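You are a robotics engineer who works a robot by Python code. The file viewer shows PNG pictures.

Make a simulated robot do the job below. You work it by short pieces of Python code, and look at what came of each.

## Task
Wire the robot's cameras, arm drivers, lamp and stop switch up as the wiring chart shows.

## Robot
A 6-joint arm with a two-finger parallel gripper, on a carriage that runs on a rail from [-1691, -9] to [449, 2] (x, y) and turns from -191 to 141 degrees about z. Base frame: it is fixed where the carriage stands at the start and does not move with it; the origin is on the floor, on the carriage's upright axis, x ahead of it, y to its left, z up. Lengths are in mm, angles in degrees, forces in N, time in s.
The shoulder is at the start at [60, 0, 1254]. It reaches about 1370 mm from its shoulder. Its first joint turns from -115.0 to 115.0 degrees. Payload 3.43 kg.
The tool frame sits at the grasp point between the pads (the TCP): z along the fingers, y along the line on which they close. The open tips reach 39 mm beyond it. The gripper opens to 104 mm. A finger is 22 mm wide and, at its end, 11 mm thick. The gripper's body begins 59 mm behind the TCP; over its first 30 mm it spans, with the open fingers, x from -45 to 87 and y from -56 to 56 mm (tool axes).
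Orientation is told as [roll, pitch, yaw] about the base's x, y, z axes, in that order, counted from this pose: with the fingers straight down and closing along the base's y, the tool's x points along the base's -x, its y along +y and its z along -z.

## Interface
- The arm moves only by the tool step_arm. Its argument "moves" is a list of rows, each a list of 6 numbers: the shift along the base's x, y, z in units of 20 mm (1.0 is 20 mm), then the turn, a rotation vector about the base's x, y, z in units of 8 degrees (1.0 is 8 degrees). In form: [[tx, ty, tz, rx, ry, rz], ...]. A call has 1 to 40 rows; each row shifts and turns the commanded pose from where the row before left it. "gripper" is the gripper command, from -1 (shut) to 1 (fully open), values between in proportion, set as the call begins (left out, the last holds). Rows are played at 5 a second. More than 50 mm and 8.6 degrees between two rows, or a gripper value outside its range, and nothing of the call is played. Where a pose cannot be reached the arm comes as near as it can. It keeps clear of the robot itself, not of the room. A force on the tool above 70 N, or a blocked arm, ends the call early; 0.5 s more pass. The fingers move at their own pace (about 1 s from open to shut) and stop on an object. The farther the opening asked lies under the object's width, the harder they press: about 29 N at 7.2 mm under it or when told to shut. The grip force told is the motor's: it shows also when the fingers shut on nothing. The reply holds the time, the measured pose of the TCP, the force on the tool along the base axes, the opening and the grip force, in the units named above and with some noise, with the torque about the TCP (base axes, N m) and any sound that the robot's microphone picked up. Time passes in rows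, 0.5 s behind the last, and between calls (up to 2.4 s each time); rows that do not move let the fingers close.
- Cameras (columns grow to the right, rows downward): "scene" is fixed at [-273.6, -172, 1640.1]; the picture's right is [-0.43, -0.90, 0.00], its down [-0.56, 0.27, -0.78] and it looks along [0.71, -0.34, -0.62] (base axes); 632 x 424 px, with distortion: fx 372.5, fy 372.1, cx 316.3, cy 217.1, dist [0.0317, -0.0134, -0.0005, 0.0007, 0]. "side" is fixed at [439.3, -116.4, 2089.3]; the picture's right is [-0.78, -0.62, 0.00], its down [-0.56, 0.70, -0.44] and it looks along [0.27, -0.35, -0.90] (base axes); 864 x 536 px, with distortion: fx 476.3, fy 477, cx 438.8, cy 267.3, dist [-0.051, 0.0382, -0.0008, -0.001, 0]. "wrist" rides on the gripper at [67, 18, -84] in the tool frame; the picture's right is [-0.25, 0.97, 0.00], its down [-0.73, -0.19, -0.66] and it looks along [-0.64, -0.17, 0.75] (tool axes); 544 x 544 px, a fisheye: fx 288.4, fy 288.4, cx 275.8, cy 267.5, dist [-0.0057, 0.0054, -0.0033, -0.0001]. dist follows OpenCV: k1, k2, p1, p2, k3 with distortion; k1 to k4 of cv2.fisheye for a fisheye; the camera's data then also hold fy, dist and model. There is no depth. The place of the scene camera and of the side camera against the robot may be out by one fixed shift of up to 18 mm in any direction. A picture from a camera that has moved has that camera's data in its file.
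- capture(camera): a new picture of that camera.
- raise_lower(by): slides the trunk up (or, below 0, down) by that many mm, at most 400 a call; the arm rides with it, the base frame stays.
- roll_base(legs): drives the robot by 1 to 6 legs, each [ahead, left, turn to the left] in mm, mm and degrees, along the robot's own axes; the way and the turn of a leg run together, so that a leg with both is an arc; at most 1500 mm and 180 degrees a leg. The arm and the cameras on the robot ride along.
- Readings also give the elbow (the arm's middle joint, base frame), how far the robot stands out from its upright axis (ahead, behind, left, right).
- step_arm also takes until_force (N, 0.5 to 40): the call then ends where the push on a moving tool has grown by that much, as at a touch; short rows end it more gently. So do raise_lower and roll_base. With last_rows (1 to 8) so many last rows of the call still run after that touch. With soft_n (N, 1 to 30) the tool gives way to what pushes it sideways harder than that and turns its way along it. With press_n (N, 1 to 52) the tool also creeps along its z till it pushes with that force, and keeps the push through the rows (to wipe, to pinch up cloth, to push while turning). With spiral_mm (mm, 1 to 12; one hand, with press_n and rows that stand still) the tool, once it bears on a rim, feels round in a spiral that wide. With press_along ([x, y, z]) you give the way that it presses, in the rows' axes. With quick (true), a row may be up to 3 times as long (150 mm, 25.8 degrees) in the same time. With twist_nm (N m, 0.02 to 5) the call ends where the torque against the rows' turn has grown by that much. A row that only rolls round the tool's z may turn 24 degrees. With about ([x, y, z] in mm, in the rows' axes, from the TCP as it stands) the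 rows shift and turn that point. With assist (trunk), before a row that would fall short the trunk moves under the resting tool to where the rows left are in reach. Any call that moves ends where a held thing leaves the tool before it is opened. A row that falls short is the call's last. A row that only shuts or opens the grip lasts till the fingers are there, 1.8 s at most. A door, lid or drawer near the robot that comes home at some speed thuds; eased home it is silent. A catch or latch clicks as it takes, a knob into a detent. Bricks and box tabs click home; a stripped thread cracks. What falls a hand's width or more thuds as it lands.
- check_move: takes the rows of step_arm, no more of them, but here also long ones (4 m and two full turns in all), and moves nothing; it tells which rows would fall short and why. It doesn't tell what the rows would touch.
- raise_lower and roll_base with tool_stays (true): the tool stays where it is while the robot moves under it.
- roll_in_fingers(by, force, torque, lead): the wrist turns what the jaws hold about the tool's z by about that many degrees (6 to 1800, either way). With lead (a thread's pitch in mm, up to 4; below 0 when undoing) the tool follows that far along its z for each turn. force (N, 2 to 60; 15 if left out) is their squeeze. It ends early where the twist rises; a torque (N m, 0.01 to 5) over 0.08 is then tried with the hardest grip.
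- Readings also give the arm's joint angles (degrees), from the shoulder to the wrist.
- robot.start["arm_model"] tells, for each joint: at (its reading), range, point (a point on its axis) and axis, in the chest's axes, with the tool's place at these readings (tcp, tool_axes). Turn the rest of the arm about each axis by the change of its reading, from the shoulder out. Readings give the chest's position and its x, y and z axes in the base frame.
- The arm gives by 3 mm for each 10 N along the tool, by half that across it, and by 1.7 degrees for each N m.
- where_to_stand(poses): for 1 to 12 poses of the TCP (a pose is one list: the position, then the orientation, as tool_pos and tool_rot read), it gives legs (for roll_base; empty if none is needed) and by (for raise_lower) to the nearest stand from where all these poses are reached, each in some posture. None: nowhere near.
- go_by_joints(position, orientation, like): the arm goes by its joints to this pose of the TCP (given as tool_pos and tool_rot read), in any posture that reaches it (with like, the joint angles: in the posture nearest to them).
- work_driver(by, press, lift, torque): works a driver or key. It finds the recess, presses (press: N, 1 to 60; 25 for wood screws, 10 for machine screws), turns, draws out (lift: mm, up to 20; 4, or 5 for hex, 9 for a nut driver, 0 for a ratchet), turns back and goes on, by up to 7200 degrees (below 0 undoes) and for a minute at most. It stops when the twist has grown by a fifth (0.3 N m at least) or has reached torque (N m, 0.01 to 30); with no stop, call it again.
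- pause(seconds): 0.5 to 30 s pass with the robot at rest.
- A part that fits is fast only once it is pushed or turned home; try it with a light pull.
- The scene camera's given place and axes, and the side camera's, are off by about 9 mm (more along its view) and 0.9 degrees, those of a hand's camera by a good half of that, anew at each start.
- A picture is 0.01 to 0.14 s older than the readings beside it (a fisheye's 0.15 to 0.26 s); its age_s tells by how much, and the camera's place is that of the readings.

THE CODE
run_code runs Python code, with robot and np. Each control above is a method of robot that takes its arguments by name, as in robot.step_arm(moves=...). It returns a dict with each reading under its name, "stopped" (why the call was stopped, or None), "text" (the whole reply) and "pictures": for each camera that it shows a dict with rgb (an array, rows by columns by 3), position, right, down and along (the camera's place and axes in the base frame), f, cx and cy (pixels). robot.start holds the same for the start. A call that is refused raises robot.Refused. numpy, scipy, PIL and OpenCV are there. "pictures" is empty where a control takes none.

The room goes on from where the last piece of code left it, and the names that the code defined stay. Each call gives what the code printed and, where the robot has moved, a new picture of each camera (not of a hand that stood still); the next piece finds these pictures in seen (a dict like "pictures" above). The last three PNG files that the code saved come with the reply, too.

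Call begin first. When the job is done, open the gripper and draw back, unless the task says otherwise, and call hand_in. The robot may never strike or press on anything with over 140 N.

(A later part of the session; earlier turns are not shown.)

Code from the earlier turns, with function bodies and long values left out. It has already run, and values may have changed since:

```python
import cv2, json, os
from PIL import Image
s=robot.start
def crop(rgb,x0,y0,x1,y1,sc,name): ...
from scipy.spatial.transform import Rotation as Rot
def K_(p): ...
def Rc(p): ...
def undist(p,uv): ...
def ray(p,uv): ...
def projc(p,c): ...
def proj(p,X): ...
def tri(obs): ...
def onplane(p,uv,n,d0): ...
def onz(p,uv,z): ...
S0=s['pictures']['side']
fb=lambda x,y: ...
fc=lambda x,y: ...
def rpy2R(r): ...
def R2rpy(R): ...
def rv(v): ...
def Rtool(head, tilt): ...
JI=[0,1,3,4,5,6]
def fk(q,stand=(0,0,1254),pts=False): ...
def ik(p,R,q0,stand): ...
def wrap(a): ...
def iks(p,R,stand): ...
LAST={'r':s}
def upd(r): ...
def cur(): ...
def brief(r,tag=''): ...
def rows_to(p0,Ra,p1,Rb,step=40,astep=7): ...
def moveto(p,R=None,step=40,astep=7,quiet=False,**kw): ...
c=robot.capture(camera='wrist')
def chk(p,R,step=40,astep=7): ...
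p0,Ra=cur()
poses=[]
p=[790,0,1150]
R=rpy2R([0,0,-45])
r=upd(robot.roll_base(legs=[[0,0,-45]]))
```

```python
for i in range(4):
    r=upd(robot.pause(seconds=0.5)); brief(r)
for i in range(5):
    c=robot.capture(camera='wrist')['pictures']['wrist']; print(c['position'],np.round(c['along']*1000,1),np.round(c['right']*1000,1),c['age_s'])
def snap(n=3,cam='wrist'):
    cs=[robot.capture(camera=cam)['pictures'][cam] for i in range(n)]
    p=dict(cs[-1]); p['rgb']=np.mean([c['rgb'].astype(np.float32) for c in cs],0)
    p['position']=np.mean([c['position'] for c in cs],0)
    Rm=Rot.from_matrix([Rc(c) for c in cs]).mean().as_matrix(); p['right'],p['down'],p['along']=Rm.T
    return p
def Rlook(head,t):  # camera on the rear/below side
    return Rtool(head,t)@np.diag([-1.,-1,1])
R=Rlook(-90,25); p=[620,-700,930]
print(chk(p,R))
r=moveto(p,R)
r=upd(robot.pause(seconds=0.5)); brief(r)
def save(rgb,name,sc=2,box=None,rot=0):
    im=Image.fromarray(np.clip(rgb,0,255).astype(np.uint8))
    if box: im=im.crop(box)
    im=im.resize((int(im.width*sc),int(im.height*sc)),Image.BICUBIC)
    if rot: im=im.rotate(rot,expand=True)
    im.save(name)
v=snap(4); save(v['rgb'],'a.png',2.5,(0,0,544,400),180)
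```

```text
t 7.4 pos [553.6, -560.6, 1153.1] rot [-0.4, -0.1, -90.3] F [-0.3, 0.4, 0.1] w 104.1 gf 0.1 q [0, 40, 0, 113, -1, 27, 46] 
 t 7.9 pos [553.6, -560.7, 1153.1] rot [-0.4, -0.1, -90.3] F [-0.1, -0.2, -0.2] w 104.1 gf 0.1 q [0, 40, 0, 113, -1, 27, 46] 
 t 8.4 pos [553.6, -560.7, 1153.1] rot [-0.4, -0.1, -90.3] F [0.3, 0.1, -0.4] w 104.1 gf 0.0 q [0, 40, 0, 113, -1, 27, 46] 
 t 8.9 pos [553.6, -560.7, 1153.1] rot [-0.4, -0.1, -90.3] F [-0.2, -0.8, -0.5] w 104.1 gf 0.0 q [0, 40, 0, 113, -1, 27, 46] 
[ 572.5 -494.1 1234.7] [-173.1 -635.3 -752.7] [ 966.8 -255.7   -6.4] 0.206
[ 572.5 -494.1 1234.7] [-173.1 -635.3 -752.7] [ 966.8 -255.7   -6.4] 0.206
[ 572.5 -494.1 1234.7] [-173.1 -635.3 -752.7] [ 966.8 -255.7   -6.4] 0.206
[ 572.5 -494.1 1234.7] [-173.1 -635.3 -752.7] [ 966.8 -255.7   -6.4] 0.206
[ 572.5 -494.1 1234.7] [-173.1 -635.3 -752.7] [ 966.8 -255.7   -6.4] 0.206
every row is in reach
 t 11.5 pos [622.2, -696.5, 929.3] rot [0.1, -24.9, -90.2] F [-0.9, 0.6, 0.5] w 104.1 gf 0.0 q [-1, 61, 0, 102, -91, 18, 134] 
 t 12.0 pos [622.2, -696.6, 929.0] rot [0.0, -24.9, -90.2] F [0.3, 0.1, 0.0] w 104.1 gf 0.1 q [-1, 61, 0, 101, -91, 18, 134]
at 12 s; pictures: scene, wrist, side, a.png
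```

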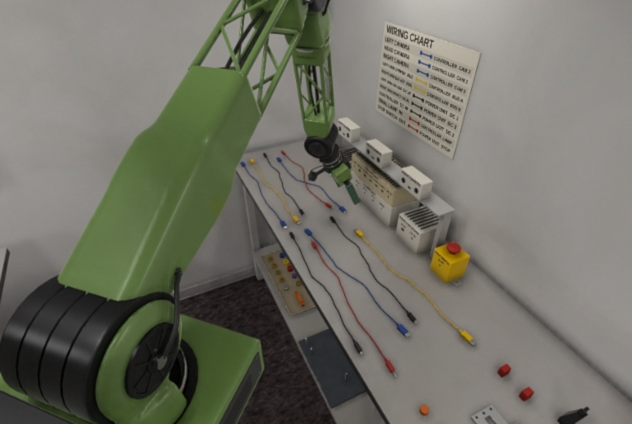

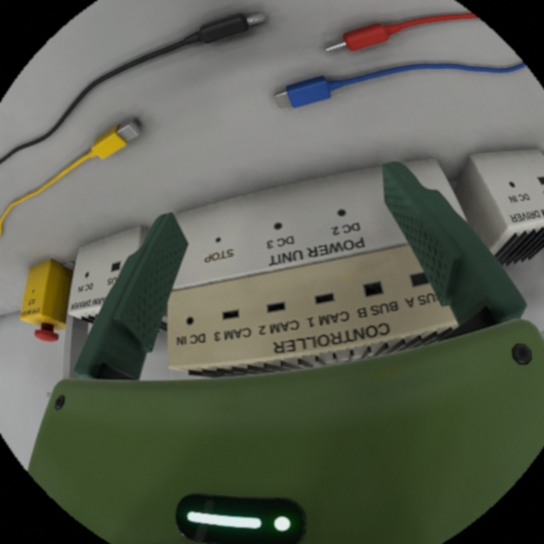

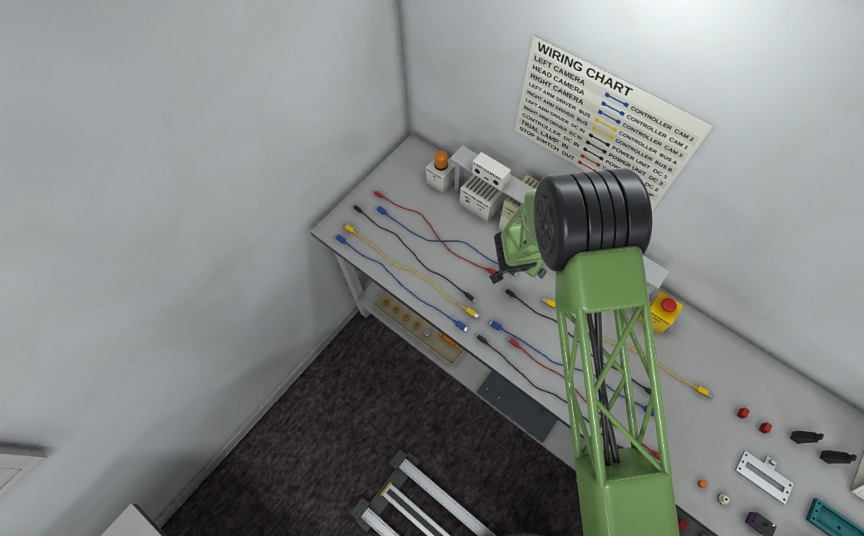

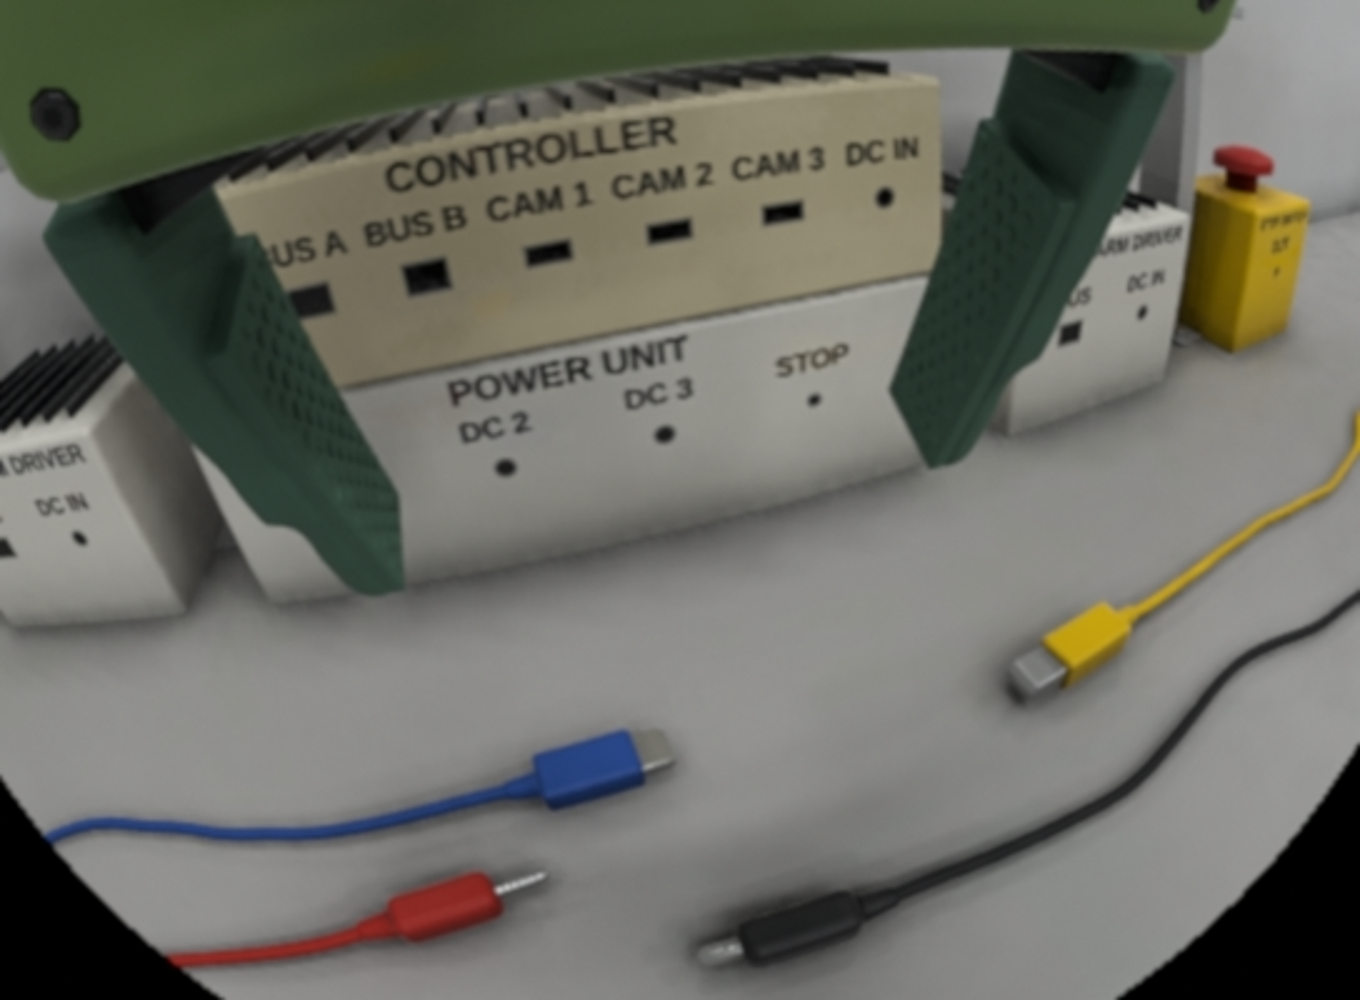

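```python
def perr(p,R):
    p0,Ra=cur(); return np.array(p)-p0,np.degrees(Rot.from_matrix(R@Ra.T).as_rotvec())
def goto(p,R=None,tol=0.4,atol=0.2,n=3,step=40,astep=7,quiet=True,**kw):
    R=cur()[1] if R is None else R
    p=np.array(p,float)
    for i in range(n+1):
        p0,Ra=cur(); rows=rows_to(p0,Ra,p,R,step,astep)+[[0]*6]
        for j in range(0,len(rows),40):
            r=upd(robot.step_arm(moves=rows[j:j+40],**kw))
            if r['stopped'] or any('out of reach' in k for k in r):
                print('!!',r['text']); raise RuntimeError('move stopped')
        d,w=perr(p,R)
        if not quiet: print('  it',i,d,w)
        if np.linalg.norm(d)<tol and np.linalg.norm(w)<atol: break
    return r
def safe(p,R):
    t=chk(p,R)
    if 'every row' not in t: print('CHK',np.round(p),t); return False
    return True
VIEWS=[]
def view(tag='',n=3):
    r=upd(robot.pause(seconds=0.5)); v=snap(n); v['tag']=tag; v['tp'],v['tR']=cur(); v['q']=r['joint angles']; v['w']=r['grip_width']; VIEWS.append(v); return v
a=robot.capture(camera='wrist')['pictures']['wrist']['rgb'];b=robot.capture(camera='wrist')['pictures']['wrist']['rgb']
print('noise',np.std(a.astype(float)-b))
goto([620,-700,930],Rlook(-90,25),quiet=False); view('c0')
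for p,R in [([660,-745,925],Rlook(-90,30)),([590,-745,915],Rlook(-105,30)),([690,-735,930],Rlook(-70,30)),([640,-740,990],Rlook(-90,35))]:
    if safe(p,R):
        r=goto(p,R,quiet=False); brief(r); view('c')
for v in VIEWS:
    print(v['tR'].T@(v['position']-v['tp']), np.round(v['tR'].T@Rc(v),4).ravel())
```

```text
noise 6.249091850157155
  it 0 [0.  1.3 0.5] [-0.1   0.18 -0.28]
  it 1 [ 0.6 -1.3  0.6] [ 0.2  -0.09  0.24]
  it 2 [-0.3  1.9  0.2] [-0.    0.09 -0.04]
  it 3 [ 0.6 -1.5 -1.5] [-0.    0.09 -0.04]
  it 0 [0.1 2.  0.1] [ 0.   -0.17  0.  ]
  it 1 [-0.4  0.6  0.8] [ 0.   -0.17  0.  ]
  it 2 [ 0.7  0.7 -1.5] [ 0.   -0.17  0.  ]
  it 3 [-0.4 -1.9  0.4] [ 0.2   0.26 -0.05]
 t 17.8 pos [660.4, -743.1, 924.6] rot [0.3, -30.2, -90.1] F [-0.2, -0.4, 0.5] w 104.1 gf 0.1 q [-1, 64, 0, 94, -90, 21, 132] 
  it 0 [-0.7  0.2 -0.5] [-0.24  0.25 -0.1 ]
  it 1 [1.9 0.  0. ] [ 0.24  0.12 -0.1 ]
  it 2 [-1.6  0.9  0.6] [-0.01 -0.44 -0.05]
  it 3 [ 1.7 -1.3  0.1] [-0.15  0.22  0.6 ]
 t 21.0 pos [588.3, -743.7, 914.9] rot [0.2, -29.8, -105.7] F [0.5, -0.4, 0.3] w 104.1 gf 0.1 q [1, 63, 0, 98, -85, 25, 140] 
  it 0 [ 1.2 -0.4  0.9] [-0.   -0.28 -0.35]
  it 1 [-0.7 -0.6  0.6] [ 0.1   0.31 -0.05]
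  it 2 [-1.3  0.8  0.1] [-0.03 -0.2  -0.  ]
  it 3 [ 1.2  1.2 -1.8] [-0.03 -0.2  -0.  ]
 t 24.8 pos [688.8, -736.2, 931.8] rot [-0.2, -29.9, -69.9] F [0.2, 0.6, -0.8] w 104.1 gf 0.1 q [-1, 63, 0, 95, -112, 14, 135] 
  it 0 [-0.8  0.1  0.9] [-0.1   0.57 -0.  ]
  it 1 [-1.3 -1.  -1.1] [ 0.1  -0.08 -0.04]
  it 2 [ 1.7 -0.1  1.1] [ 0.1  -0.16 -0.09]
  it 3 [-0.5 -0.8  0.1] [ 0.1  -0.16  0.01]
 t 28.2 pos [640.5, -739.2, 989.9] rot [-0.2, -35.1, -89.9] F [0.2, 0.4, -0.2] w 104.1 gf 0.0 q [-2, 59, 0, 99, -98, 25, 139] 
[ 66.5   16.94 -82.4 ] [-0.25 -0.73 -0.64  0.97 -0.19 -0.16 -0.   -0.66  0.75]
[ 66.23  18.76 -82.19] [-0.25 -0.73 -0.64  0.97 -0.19 -0.17  0.   -0.66  0.75]
[ 66.59  18.74 -83.25] [-0.25 -0.73 -0.64  0.97 -0.19 -0.17  0.   -0.66  0.75]
[ 68.17  19.39 -82.18] [-0.26 -0.73 -0.64  0.97 -0.19 -0.17  0.   -0.66  0.75]
[ 66.2   19.09 -83.38] [-0.25 -0.73 -0.64  0.97 -0.19 -0.17 -0.   -0.66  0.75]
at 29 s; pictures: scene, wrist, side
```

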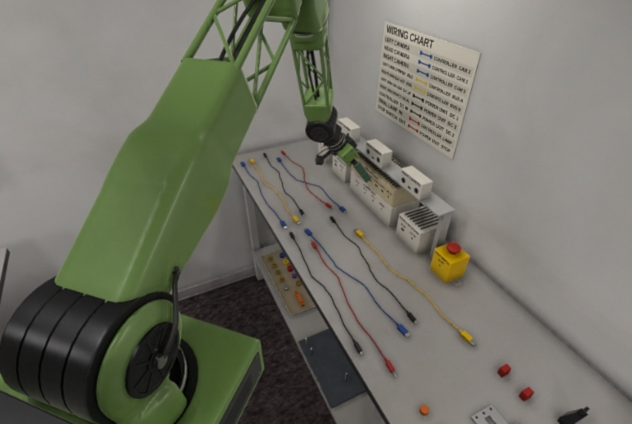

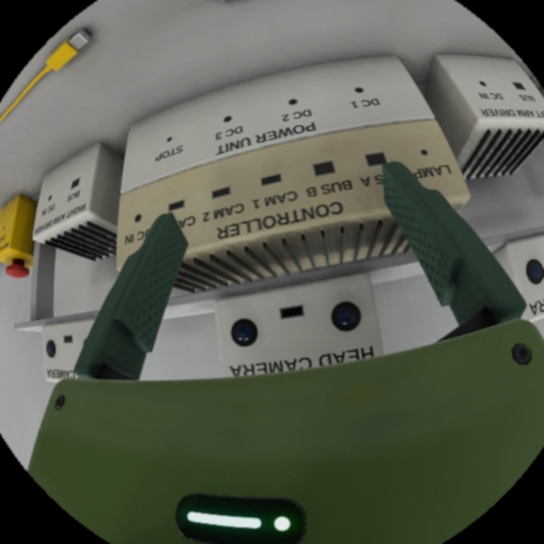

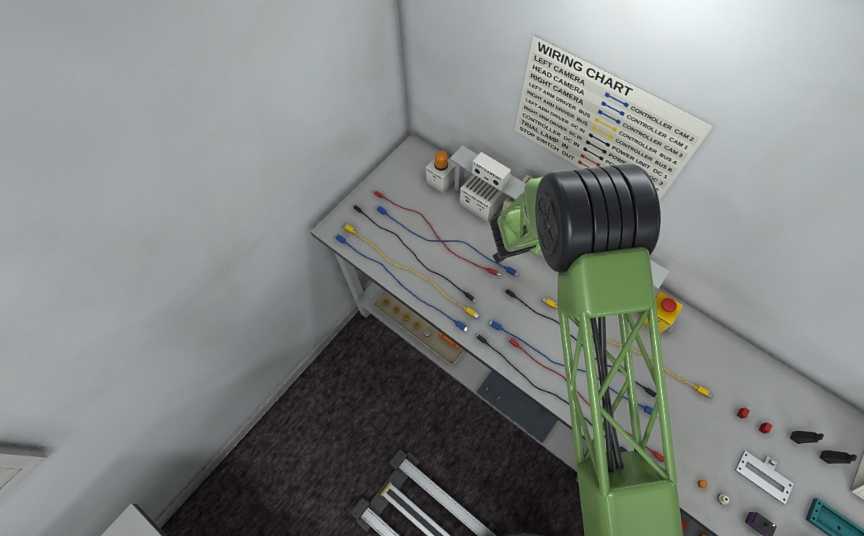

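```python
def campose():
    c=robot.capture(camera='wrist')['pictures']['wrist']; return c
c0=campose(); p0,Ra=cur(); TEST=[]
for i,d in enumerate([(2,0,0)]*3+[(0,0,0)]*2+[(0,2,0)]*2+[(0,0,2)]*2+[(0.4,0,0)]*3+[(-7.2,-4,-4)]):
    r=upd(robot.step_arm(moves=[list(np.array(d)/20)+[0,0,0],[0]*6]))
    c=snap(2); TEST.append(c)
    print(d,'tool',cur()[0]-p0,'cam',c['position']-c0['position'],'camrot',np.degrees(Rot.from_matrix(Rc(c)@Rc(c0).T).as_rotvec()),'toolrot',r['tool_rot'],r['chest position'])
```

```text
(2, 0, 0) tool [ 2.2  0.2 -0.2] cam [1.1 0.6 0.3] camrot [0.06 0.09 0.06] toolrot [-0.2, -35.1, -89.8] [0.2, 0.5, 1253.9]
(2, 0, 0) tool [ 5.6  0.3 -0.4] cam [4.2 0.8 0. ] camrot [ 0.07  0.16 -0.  ] toolrot [-0.2, -35.1, -89.8] [0.3, 0.4, 1253.9]
(2, 0, 0) tool [ 6.8  0.7 -0.5] cam [ 5.1  0.2 -1. ] camrot [-0.03  0.1   0.05] toolrot [-0.2, -35.1, -89.8] [0.1, 0.4, 1253.9]
(0, 0, 0) tool [ 6.7  0.5 -0.6] cam [ 5.   0.  -1.1] camrot [-0.04  0.09  0.05] toolrot [-0.2, -35.1, -89.8] [0.1, 0.3, 1253.9]
(0, 0, 0) tool [ 6.7  0.5 -0.5] cam [ 5.   0.  -1.1] camrot [-0.04  0.08  0.05] toolrot [-0.2, -35.1, -89.9] [0.1, 0.4, 1253.9]
(0, 2, 0) tool [6.4 1.2 0.3] cam [ 4.3  2.4 -0.1] camrot [-0.04  0.01 -0.05] toolrot [-0.1, -35.2, -90.0] [0.1, 0.5, 1253.9]
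(0, 2, 0) tool [6.2 2.9 0. ] cam [ 5.5  3.1 -1.2] camrot [-0.05  0.07  0.04] toolrot [-0.1, -35.2, -90.0] [0.1, 0.4, 1253.9]
(0, 0, 2) tool [6.3 3.3 2.7] cam [4.8 4.  1.6] camrot [-0.03 -0.04  0.03] toolrot [-0.1, -35.2, -90.0] [0.0, 0.4, 1253.9]
(0, 0, 2) tool [7.  3.2 4.6] cam [5.2 3.6 3.3] camrot [0.   0.08 0.02] toolrot [-0.2, -35.1, -89.9] [0.0, 0.4, 1253.9]
(0.4, 0, 0) tool [6.4 1.5 3.6] cam [5.7 3.9 2.2] camrot [-0.04  0.12  0.13] toolrot [-0.2, -35.1, -89.9] [0.2, 0.3, 1253.9]
(0.4, 0, 0) tool [6.4 1.5 3.7] cam [5.7 3.9 2.4] camrot [-0.06  0.11  0.14] toolrot [-0.2, -35.1, -89.8] [0.1, 0.4, 1253.9]
(0.4, 0, 0) tool [6.4 1.5 3.7] cam [5.7 3.9 2.4] camrot [-0.06  0.11  0.14] toolrot [-0.2, -35.1, -89.8] [0.1, 0.4, 1253.9]
(-7.2, -4, -4) tool [-0.1 -2.   0.1] cam [-1.4 -0.5 -1.4] camrot [-0.04  0.04  0.1 ] toolrot [-0.1, -35.1, -89.9] [0.2, 0.4, 1253.9]
at 36 s; pictures: scene, wrist, side
```

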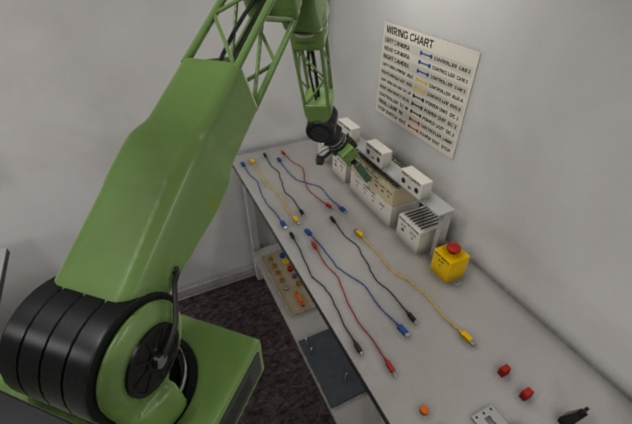

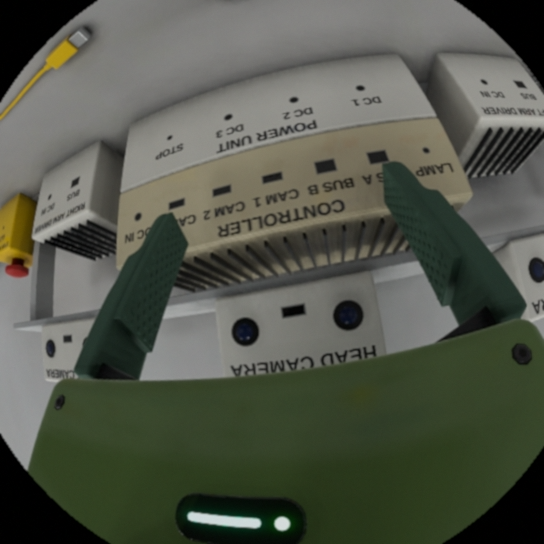

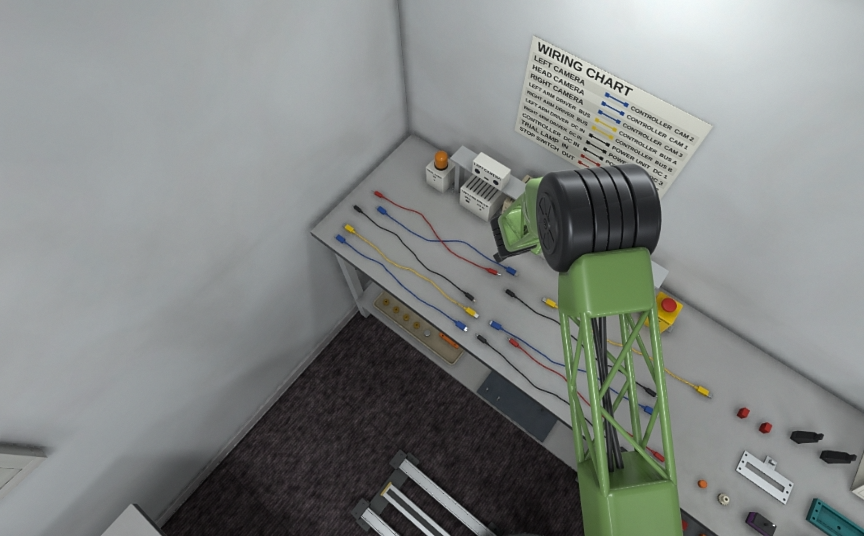

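```python
CMD={'p':np.array([640.,-740,990]),'R':Rlook(-90,35)}
def stand():
    r=LAST['r']; a=r['chest axes'][0]; return (r['chest position'][0],np.degrees(np.arctan2(a[1],a[0])),r['chest position'][2])
def qnow(): return np.array(LAST['r']['joint angles'])[JI]
def run_rows(rows,**kw):
    for j in range(0,len(rows),40):
        r=upd(robot.step_arm(moves=[list(map(float,x)) for x in rows[j:j+40]],**kw))
        if r['stopped'] or any('out of reach' in k for k in r):
            print('!!',r['text']); raise RuntimeError('move stopped')
    return r
def go(p,R=None,step=40,astep=7,check=True,**kw):
    R=cur()[1] if R is None else R
    p0,Ra=cur(); rows=rows_to(p0,Ra,p,R,step,astep)
    if check and not safe(p,R): raise RuntimeError('not in reach')
    return run_rows(rows+[[0]*6],**kw)
def base_to(x=None,h=None,stays=True):
    x0,h0,_=stand(); x=x0 if x is None else x; h=h0 if h is None else h
    dx=x-x0; legs=[]
    slide=[dx*np.cos(np.radians(h0-0.29)),-dx*np.sin(np.radians(h0-0.29)),0]
    if abs(dx)>5: legs.append([float(a) for a in slide])
    if abs(h-h0)>0.7: legs.append([0,0,float(h-h0)])
    if not legs: return LAST['r']
    r=upd(robot.roll_base(legs=legs,tool_stays=stays))
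    if r['stopped']: print('!!',r['text']); raise RuntimeError('base stopped')
    return r
for p,R in [([520,-745,925],Rlook(-90,30)),([430,-740,925],Rlook(-90,30)),([430,-740,1010],Rlook(-90,35)),([350,-735,925],Rlook(-90,30))]:
    r=go(p,R); brief(r); view('r')
r=base_to(h=-62); print(r['text'])
```

```text
t 37.2 pos [521.8, -740.9, 925.9] rot [-0.1, -29.7, -90.4] F [-0.5, -0.9, 0.1] w 104.1 gf 0.1 q [6, 61, 0, 108, -122, 22, 160] 
 t 38.9 pos [428.6, -741.0, 925.8] rot [-0.1, -30.2, -89.6] F [0.1, 0.2, 0.2] w 104.1 gf 0.1 q [12, 60, 0, 115, -141, 26, 173] 
 t 40.4 pos [431.7, -740.7, 1008.2] rot [0.0, -34.7, -90.5] F [0.9, -0.3, 0.0] w 104.1 gf 0.1 q [11, 53, 0, 118, -137, 28, 170] 
CHK [ 350 -735  925] would fall short: row 2 (row 2: joint 6 at its end (1 is at the shoulder); short by 21.0 mm and 1.0 degrees; another posture of the arm reaches the last pose; with assist the robot looks for a place from which the rows are in reach)
Traceback (most recent call last):
  File "code10", line 28, in <module>
    r=go(p,R); brief(r); view('r')
  File "code10", line 15, in go
    if check and not safe(p,R): raise RuntimeError('not in reach')
                                ^^^^^^^^^^^^^^^^^^^^^^^^^^^^^^^^^^
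RuntimeError: not in reach
at 41 s; pictures: scene, wrist, side
```

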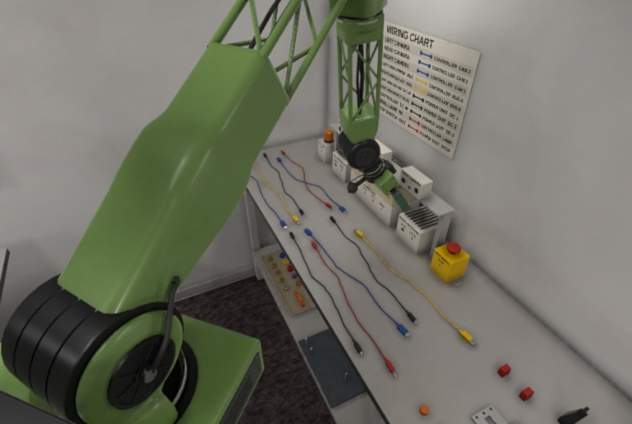

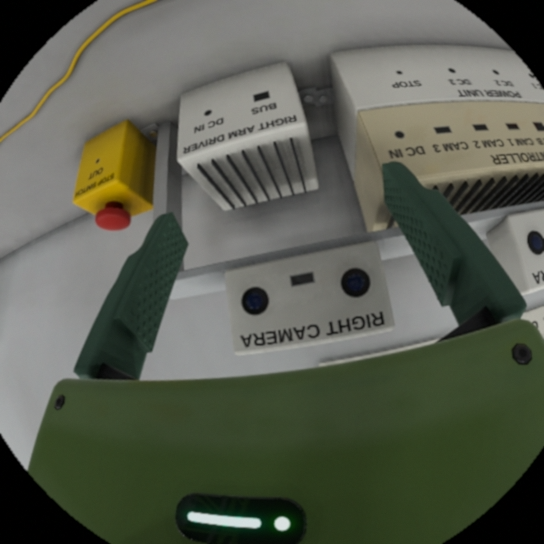

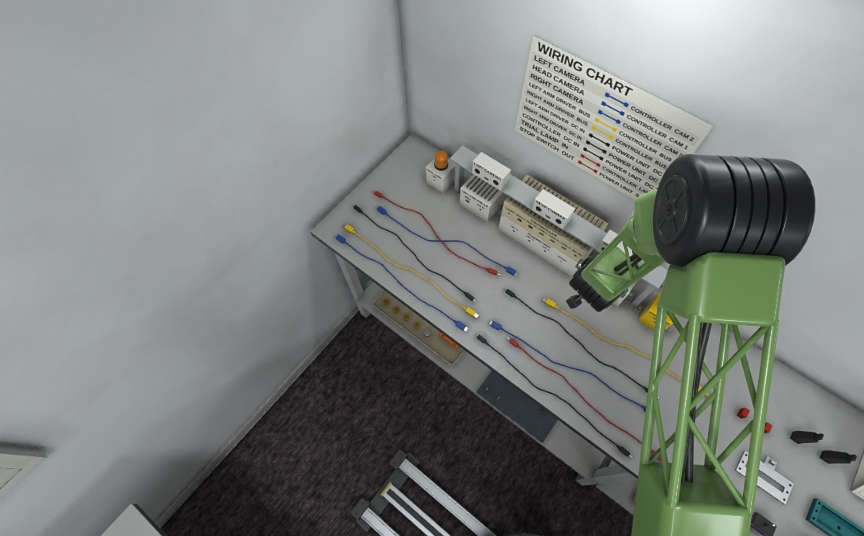

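```python
for p,R in [([370,-730,925],Rlook(-120,25))]:
    r=go(p,R); brief(r); view('r')
r=base_to(h=-60); print(r['text'])
view('r')
for p,R in [([285,-745,915],Rlook(-125,25)),([520,-730,930],Rlook(-110,28))]:
    r=go(p,R); brief(r); view('r')
r=base_to(h=-35); brief(r)
for p,R in [([760,-745,925],Rlook(-90,30)),([850,-745,925],Rlook(-90,30)),([840,-745,1010],Rlook(-90,35))]:
    r=go(p,R); brief(r); view('l')
```

```text
t 42.6 pos [369.8, -730.6, 925.0] rot [0.4, -25.1, -120.1] F [-0.6, 0.2, -0.3] w 104.1 gf 0.1 q [13, 59, 0, 114, -106, 23, 166] 
time: 45.8
tool_pos: [377.2, -727.5, 924.9]
tool_rot: [0.1, -25.3, -119.7]
ft_force: [0.4, -0.3, -0.2]
torque: [0.03, -0.03, 0.0]
grip_width: 104.1
grasp_force: 0.1
joint angles: [-2.8, 58.9, 0.0, 114.7, -104.3, 23.1, 166.0]
elbow: [368.9, -563.9, 1568.8]
trunk travel left (down, up): [-869.0, 121.0]
robot x, y, heading: [-1.8, -1.3, -59.4]
stands out: [885.0, 1083.0, 655.0, 1727.0]
chest position: [0.2, 0.3, 1253.9]
chest axes: [[0.508, -0.8613, 0.0], [0.8613, 0.508, 0.0], [0.0, 0.0, 1.0]]
 t 47.5 pos [284.1, -743.4, 917.4] rot [0.2, -24.9, -124.8] F [0.2, -1.0, 0.5] w 104.1 gf 0.0 q [4, 59, 0, 118, -113, 24, 173] 
 t 49.8 pos [521.8, -730.6, 929.9] rot [0.0, -28.1, -110.4] F [0.3, -0.2, 1.1] w 104.1 gf 0.0 q [-12, 61, 0, 105, -89, 25, 148] 
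 t 54.3 pos [519.3, -729.6, 928.6] rot [0.3, -27.9, -110.1] F [0.1, -0.2, -0.7] w 104.1 gf 0.0 q [15, 61, 0, 105, -91, 24, 148] 
 t 56.4 pos [762.3, -746.9, 924.3] rot [-0.1, -30.0, -90.2] F [0.2, 0.8, 0.8] w 104.1 gf 0.0 q [5, 67, 0, 81, -65, 25, 109] 
 t 58.1 pos [848.2, -741.0, 924.9] rot [-0.1, -30.2, -89.9] F [0.2, 0.5, -0.1] w 104.1 gf 0.0 q [2, 71, 0, 69, -51, 31, 95] 
 t 59.8 pos [842.1, -749.7, 1008.2] rot [-0.1, -34.8, -90.0] F [-0.4, -1.0, 0.4] w 104.1 gf 0.1 q [2, 66, 0, 72, -57, 33, 100]
at 60 s; pictures: scene, wrist, side
```

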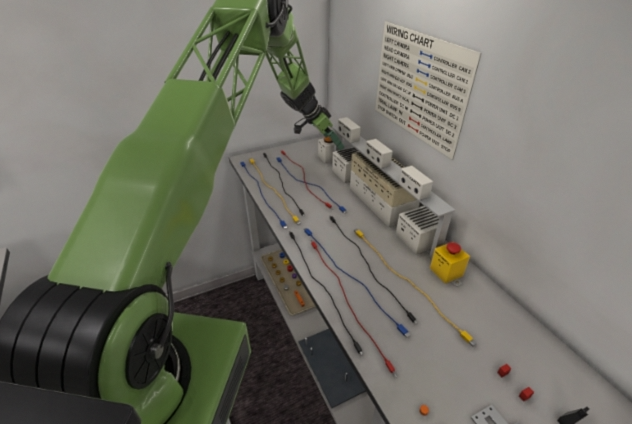

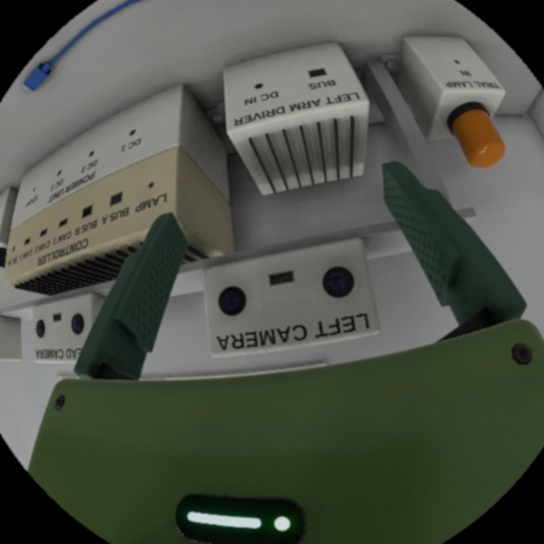

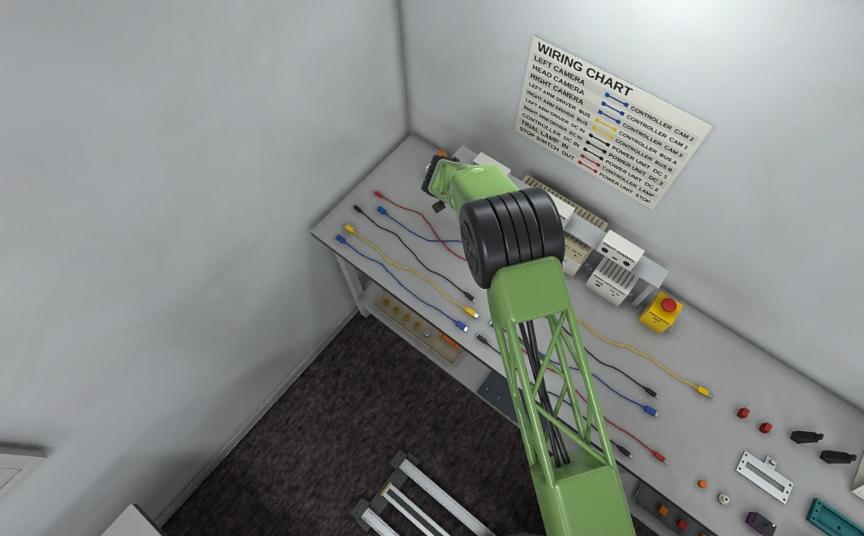

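```python
r=go([840,-700,1010]); r=base_to(x=200,h=-44); brief(r); print(stand())
for p,R in [([900,-735,925],Rlook(-80,30)),([990,-745,915],Rlook(-90,28)),([700,-700,1000],Rlook(-90,30))]:
    r=go(p,R); brief(r); view('l')
r=go([650,-730,1220],Rlook(-90,42)); brief(r); v=view('chart',4)
def ortho_y(v,y,x0,x1,z0,z1,ppm=4):
    xs=x1-(np.arange(int((x1-x0)*ppm))+.5)/ppm; zs=z1-(np.arange(int((z1-z0)*ppm))+.5)/ppm
    X,Z=np.meshgrid(xs,zs); P=np.stack([X.ravel(),np.full(X.size,y),Z.ravel()],1)
    u=proj(v,P).reshape(X.shape+(2,)).astype(np.float32)
    return cv2.remap(np.asarray(v['rgb'],np.float32),u[...,0],u[...,1],cv2.INTER_CUBIC)
save(ortho_y(v,-955,410,860,1080,1400,2.5),'a.png',1)
```

```text
t 67.4 pos [843.1, -698.1, 1013.1] rot [-0.2, -34.8, -89.6] F [-0.2, -0.1, 0.1] w 104.1 gf 0.1 q [-2, 56, 0, 104, -99, 26, 142] 
(202.0, np.float64(-43.77233437225386), 1255.0)
 t 68.7 pos [898.6, -734.7, 924.7] rot [-0.2, -30.1, -79.7] F [-0.5, 0.2, -0.2] w 104.1 gf 0.0 q [-1, 64, 0, 92, -94, 18, 127] 
 t 70.4 pos [991.2, -745.3, 915.2] rot [0.0, -28.0, -90.4] F [-0.3, 0.1, -0.2] w 104.1 gf 0.0 q [-5, 69, 0, 76, -55, 27, 100] 
 t 73.1 pos [702.2, -698.8, 1003.7] rot [0.4, -30.0, -90.2] F [-0.3, -0.2, 0.5] w 104.1 gf 0.2 q [7, 53, 0, 116, -123, 22, 161] 
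 t 75.5 pos [646.6, -732.2, 1215.7] rot [-0.4, -41.9, -89.1] F [-0.2, 0.3, -0.8] w 104.1 gf 0.1 q [10, 37, 0, 119, -117, 26, 147]
at 76 s; pictures: scene, wrist, side, a.png
```

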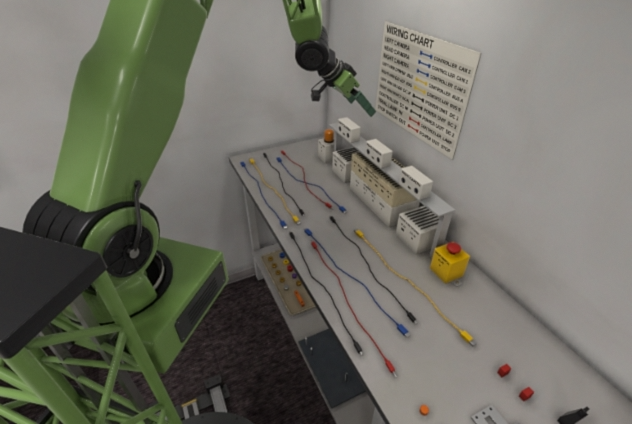

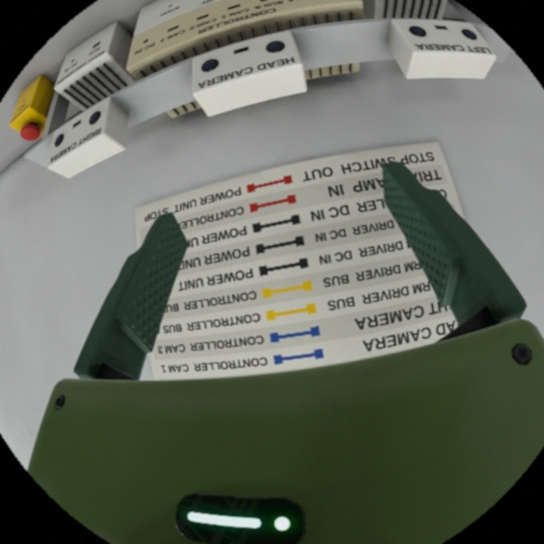

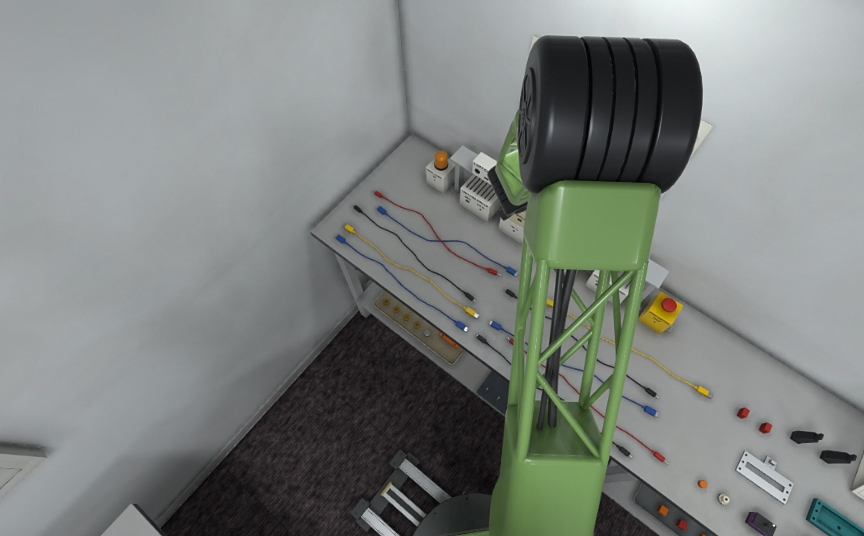

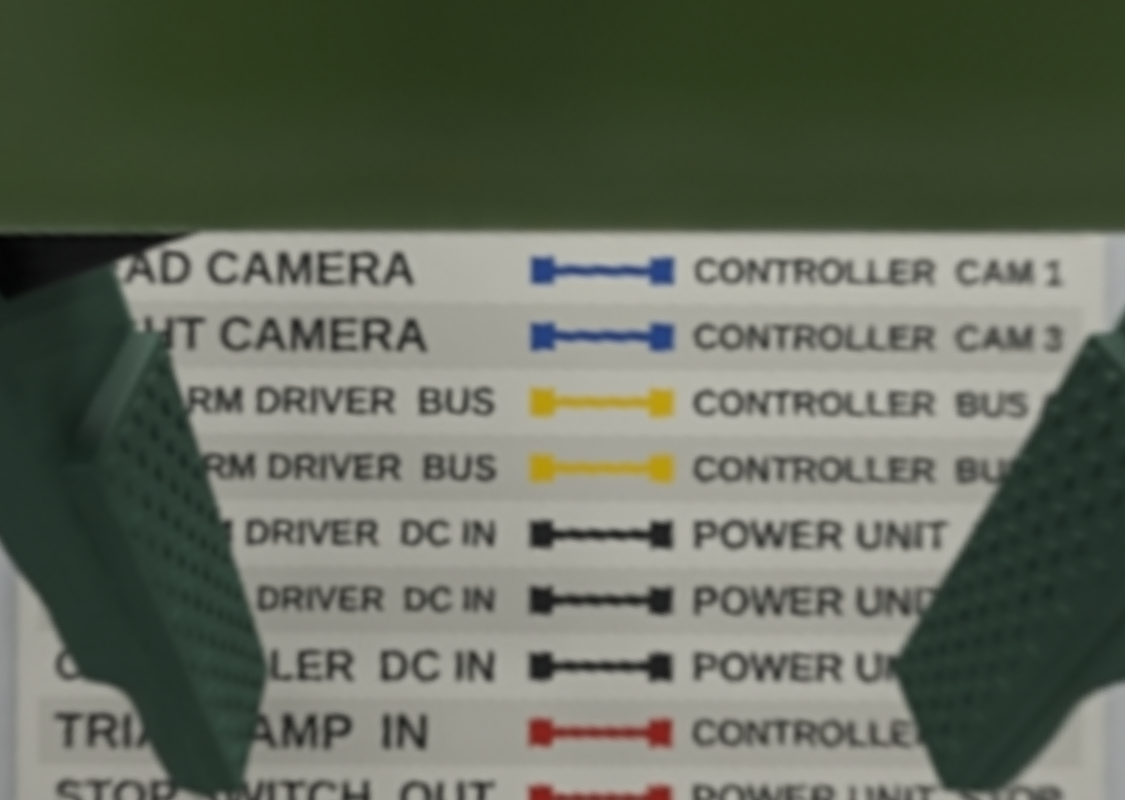

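```python
r=go([640,-690,1310],Rlook(-90,40)); brief(r); v=view('chart',4)
save(ortho_y(v,-955,410,860,1080,1400,2.2),'a.png',1)
def roll_tool(deg):
    z=cur()[1][:,2]; n=int(np.ceil(abs(deg)/8.4))
    return run_rows([list(np.r_[0,0,0,z*deg/n/8])]*n+[[0]*6])
r=go([680,-680,1200],Rlook(-90,40)); brief(r)
r=roll_tool(-180); brief(r)
r=go([700,-680,1050],Rtool(-90,55)); brief(r); v=view('top')
```

```text
t 77.1 pos [641.7, -690.0, 1309.8] rot [0.3, -40.2, -90.8] F [-0.2, -1.0, 0.3] w 104.1 gf 0.1 q [8, 28, 0, 120, -95, 24, 126] 
 t 79.0 pos [681.5, -682.7, 1196.9] rot [0.0, -40.1, -89.9] F [-0.4, 0.5, 1.0] w 104.1 gf 0.0 q [5, 38, 0, 121, -112, 27, 148] 
 t 83.8 pos [679.6, -680.2, 1200.5] rot [0.5, 39.9, 90.8] F [-0.3, -0.2, 0.0] w 104.1 gf 0.0 q [5, 37, 0, 122, -112, 27, -32] 
 t 85.4 pos [699.8, -680.1, 1047.5] rot [-0.6, 55.2, 89.3] F [-0.3, -0.5, -0.3] w 104.1 gf 0.0 q [2, 54, 0, 124, -134, 53, -2]
at 86 s; pictures: scene, wrist, side, a.png
```

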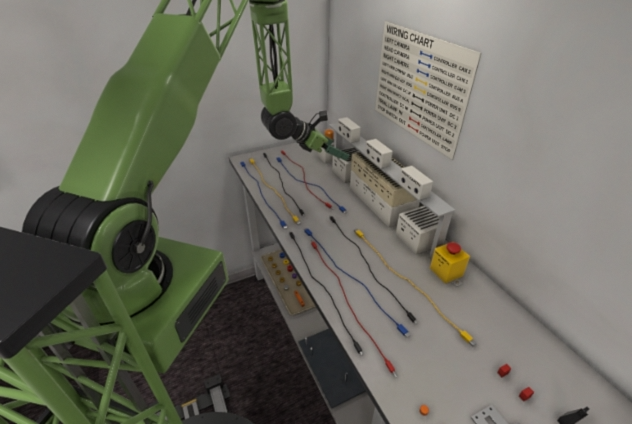

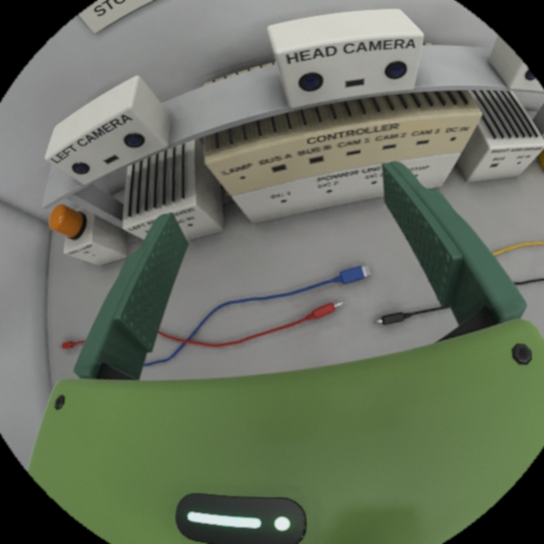

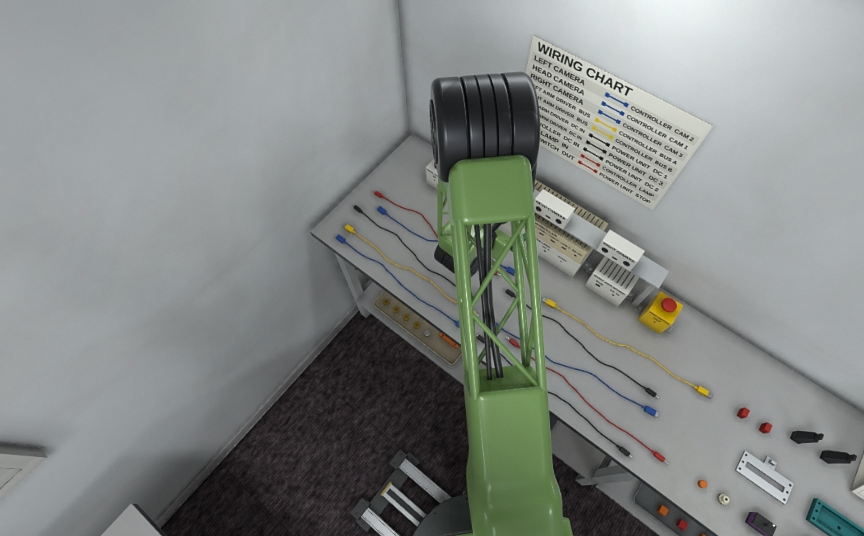

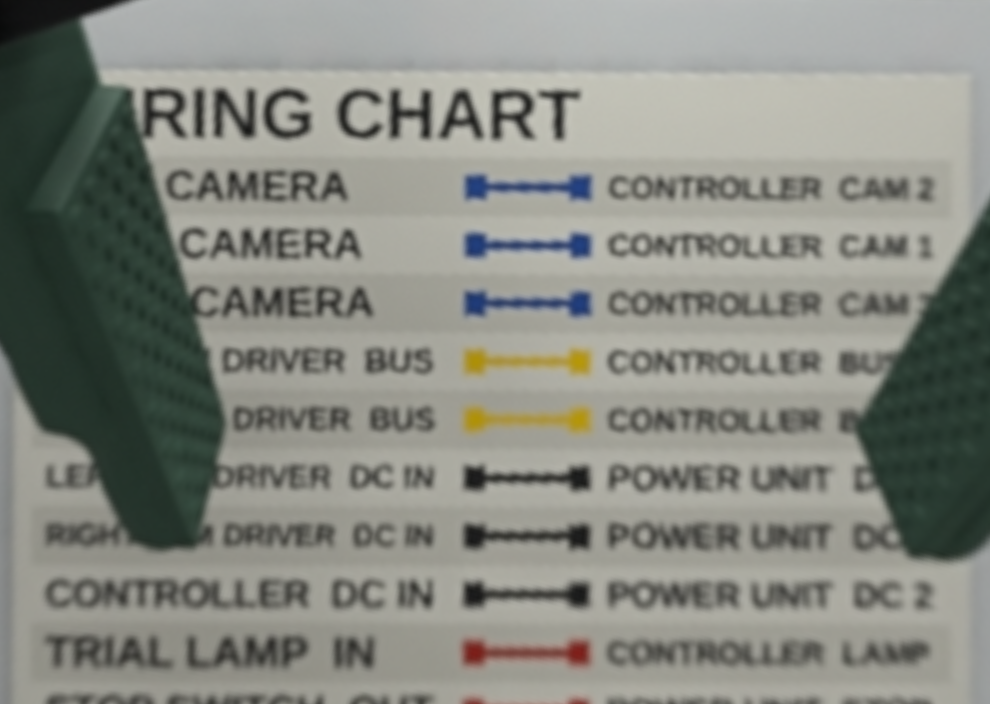

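```python
for p,R in [([640,-720,960],Rtool(-90,60)),([690,-725,930],Rtool(-105,50)),([640,-735,920],Rtool(-90,45)),([720,-715,980],Rtool(-80,55)),([860,-720,930],Rtool(-90,50))]:
    r=go(p,R); brief(r); view('top')
r=go([780,-660,950],Rtool(-90,45))
FV={}
for g in (-0.4,-0.7,-1):
    r=upd(robot.step_arm(moves=[[0]*6]*3,gripper=g)); r=upd(robot.pause(seconds=0.6)); FV[g]=snap(4); FV[g]['w']=r['grip_width']; brief(r)
save(np.hstack([FV[g]['rgb'][110:400,170:400] for g in FV]),'a.png',2.2)
sv=snap(6,'side'); save(ortho_y(S0,-955,410,860,1080,1400,2),'b.png',1)
sc=snap(6,'scene'); save(sc['rgb'],'c.png',6,(240,90,400,230))
```

```text
t 87.3 pos [640.6, -719.3, 961.6] rot [0.1, 59.9, 89.8] F [0.3, -1.0, -0.2] w 104.1 gf 0.2 q [8, 63, 0, 123, -143, 65, 4] 
 t 89.1 pos [687.4, -725.1, 927.9] rot [0.0, 50.2, 75.2] F [0.4, 0.1, -0.2] w 104.1 gf 0.0 q [4, 63, 0, 113, -120, 48, -4] 
 t 90.8 pos [642.1, -734.4, 922.0] rot [0.2, 45.1, 90.2] F [-0.6, -0.8, 0.8] w 104.1 gf 0.1 q [10, 62, 0, 118, -144, 46, 0] 
 t 92.3 pos [716.8, -714.6, 984.2] rot [-0.4, 55.1, 99.3] F [-0.3, -0.2, -0.6] w 104.1 gf 0.1 q [5, 59, 0, 120, -148, 54, 0] 
 t 94.4 pos [861.6, -719.8, 929.7] rot [0.1, 49.6, 90.3] F [0.0, 0.4, -0.1] w 104.1 gf 0.1 q [-4, 65, 0, 100, -118, 42, -17] 
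 t 98.1 pos [781.2, -663.8, 949.3] rot [-0.2, 45.0, 89.9] F [-0.2, 0.9, -0.1] w 31.2 gf 0.0 q [-3, 60, 0, 114, -127, 42, -6] 
 t 99.7 pos [781.2, -663.8, 949.3] rot [-0.2, 45.0, 89.9] F [-0.5, 0.1, 0.5] w 15.3 gf 0.1 q [-3, 60, 0, 114, -127, 42, -6] 
 t 101.3 pos [781.2, -663.8, 949.3] rot [-0.2, 45.0, 89.9] F [0.8, 0.7, -0.3] w 0.0 gf 26.0 q [-3, 60, 0, 114, -127, 42, -6]
at 101 s; pictures: scene, wrist, side, a.png, b.png, c.png
```

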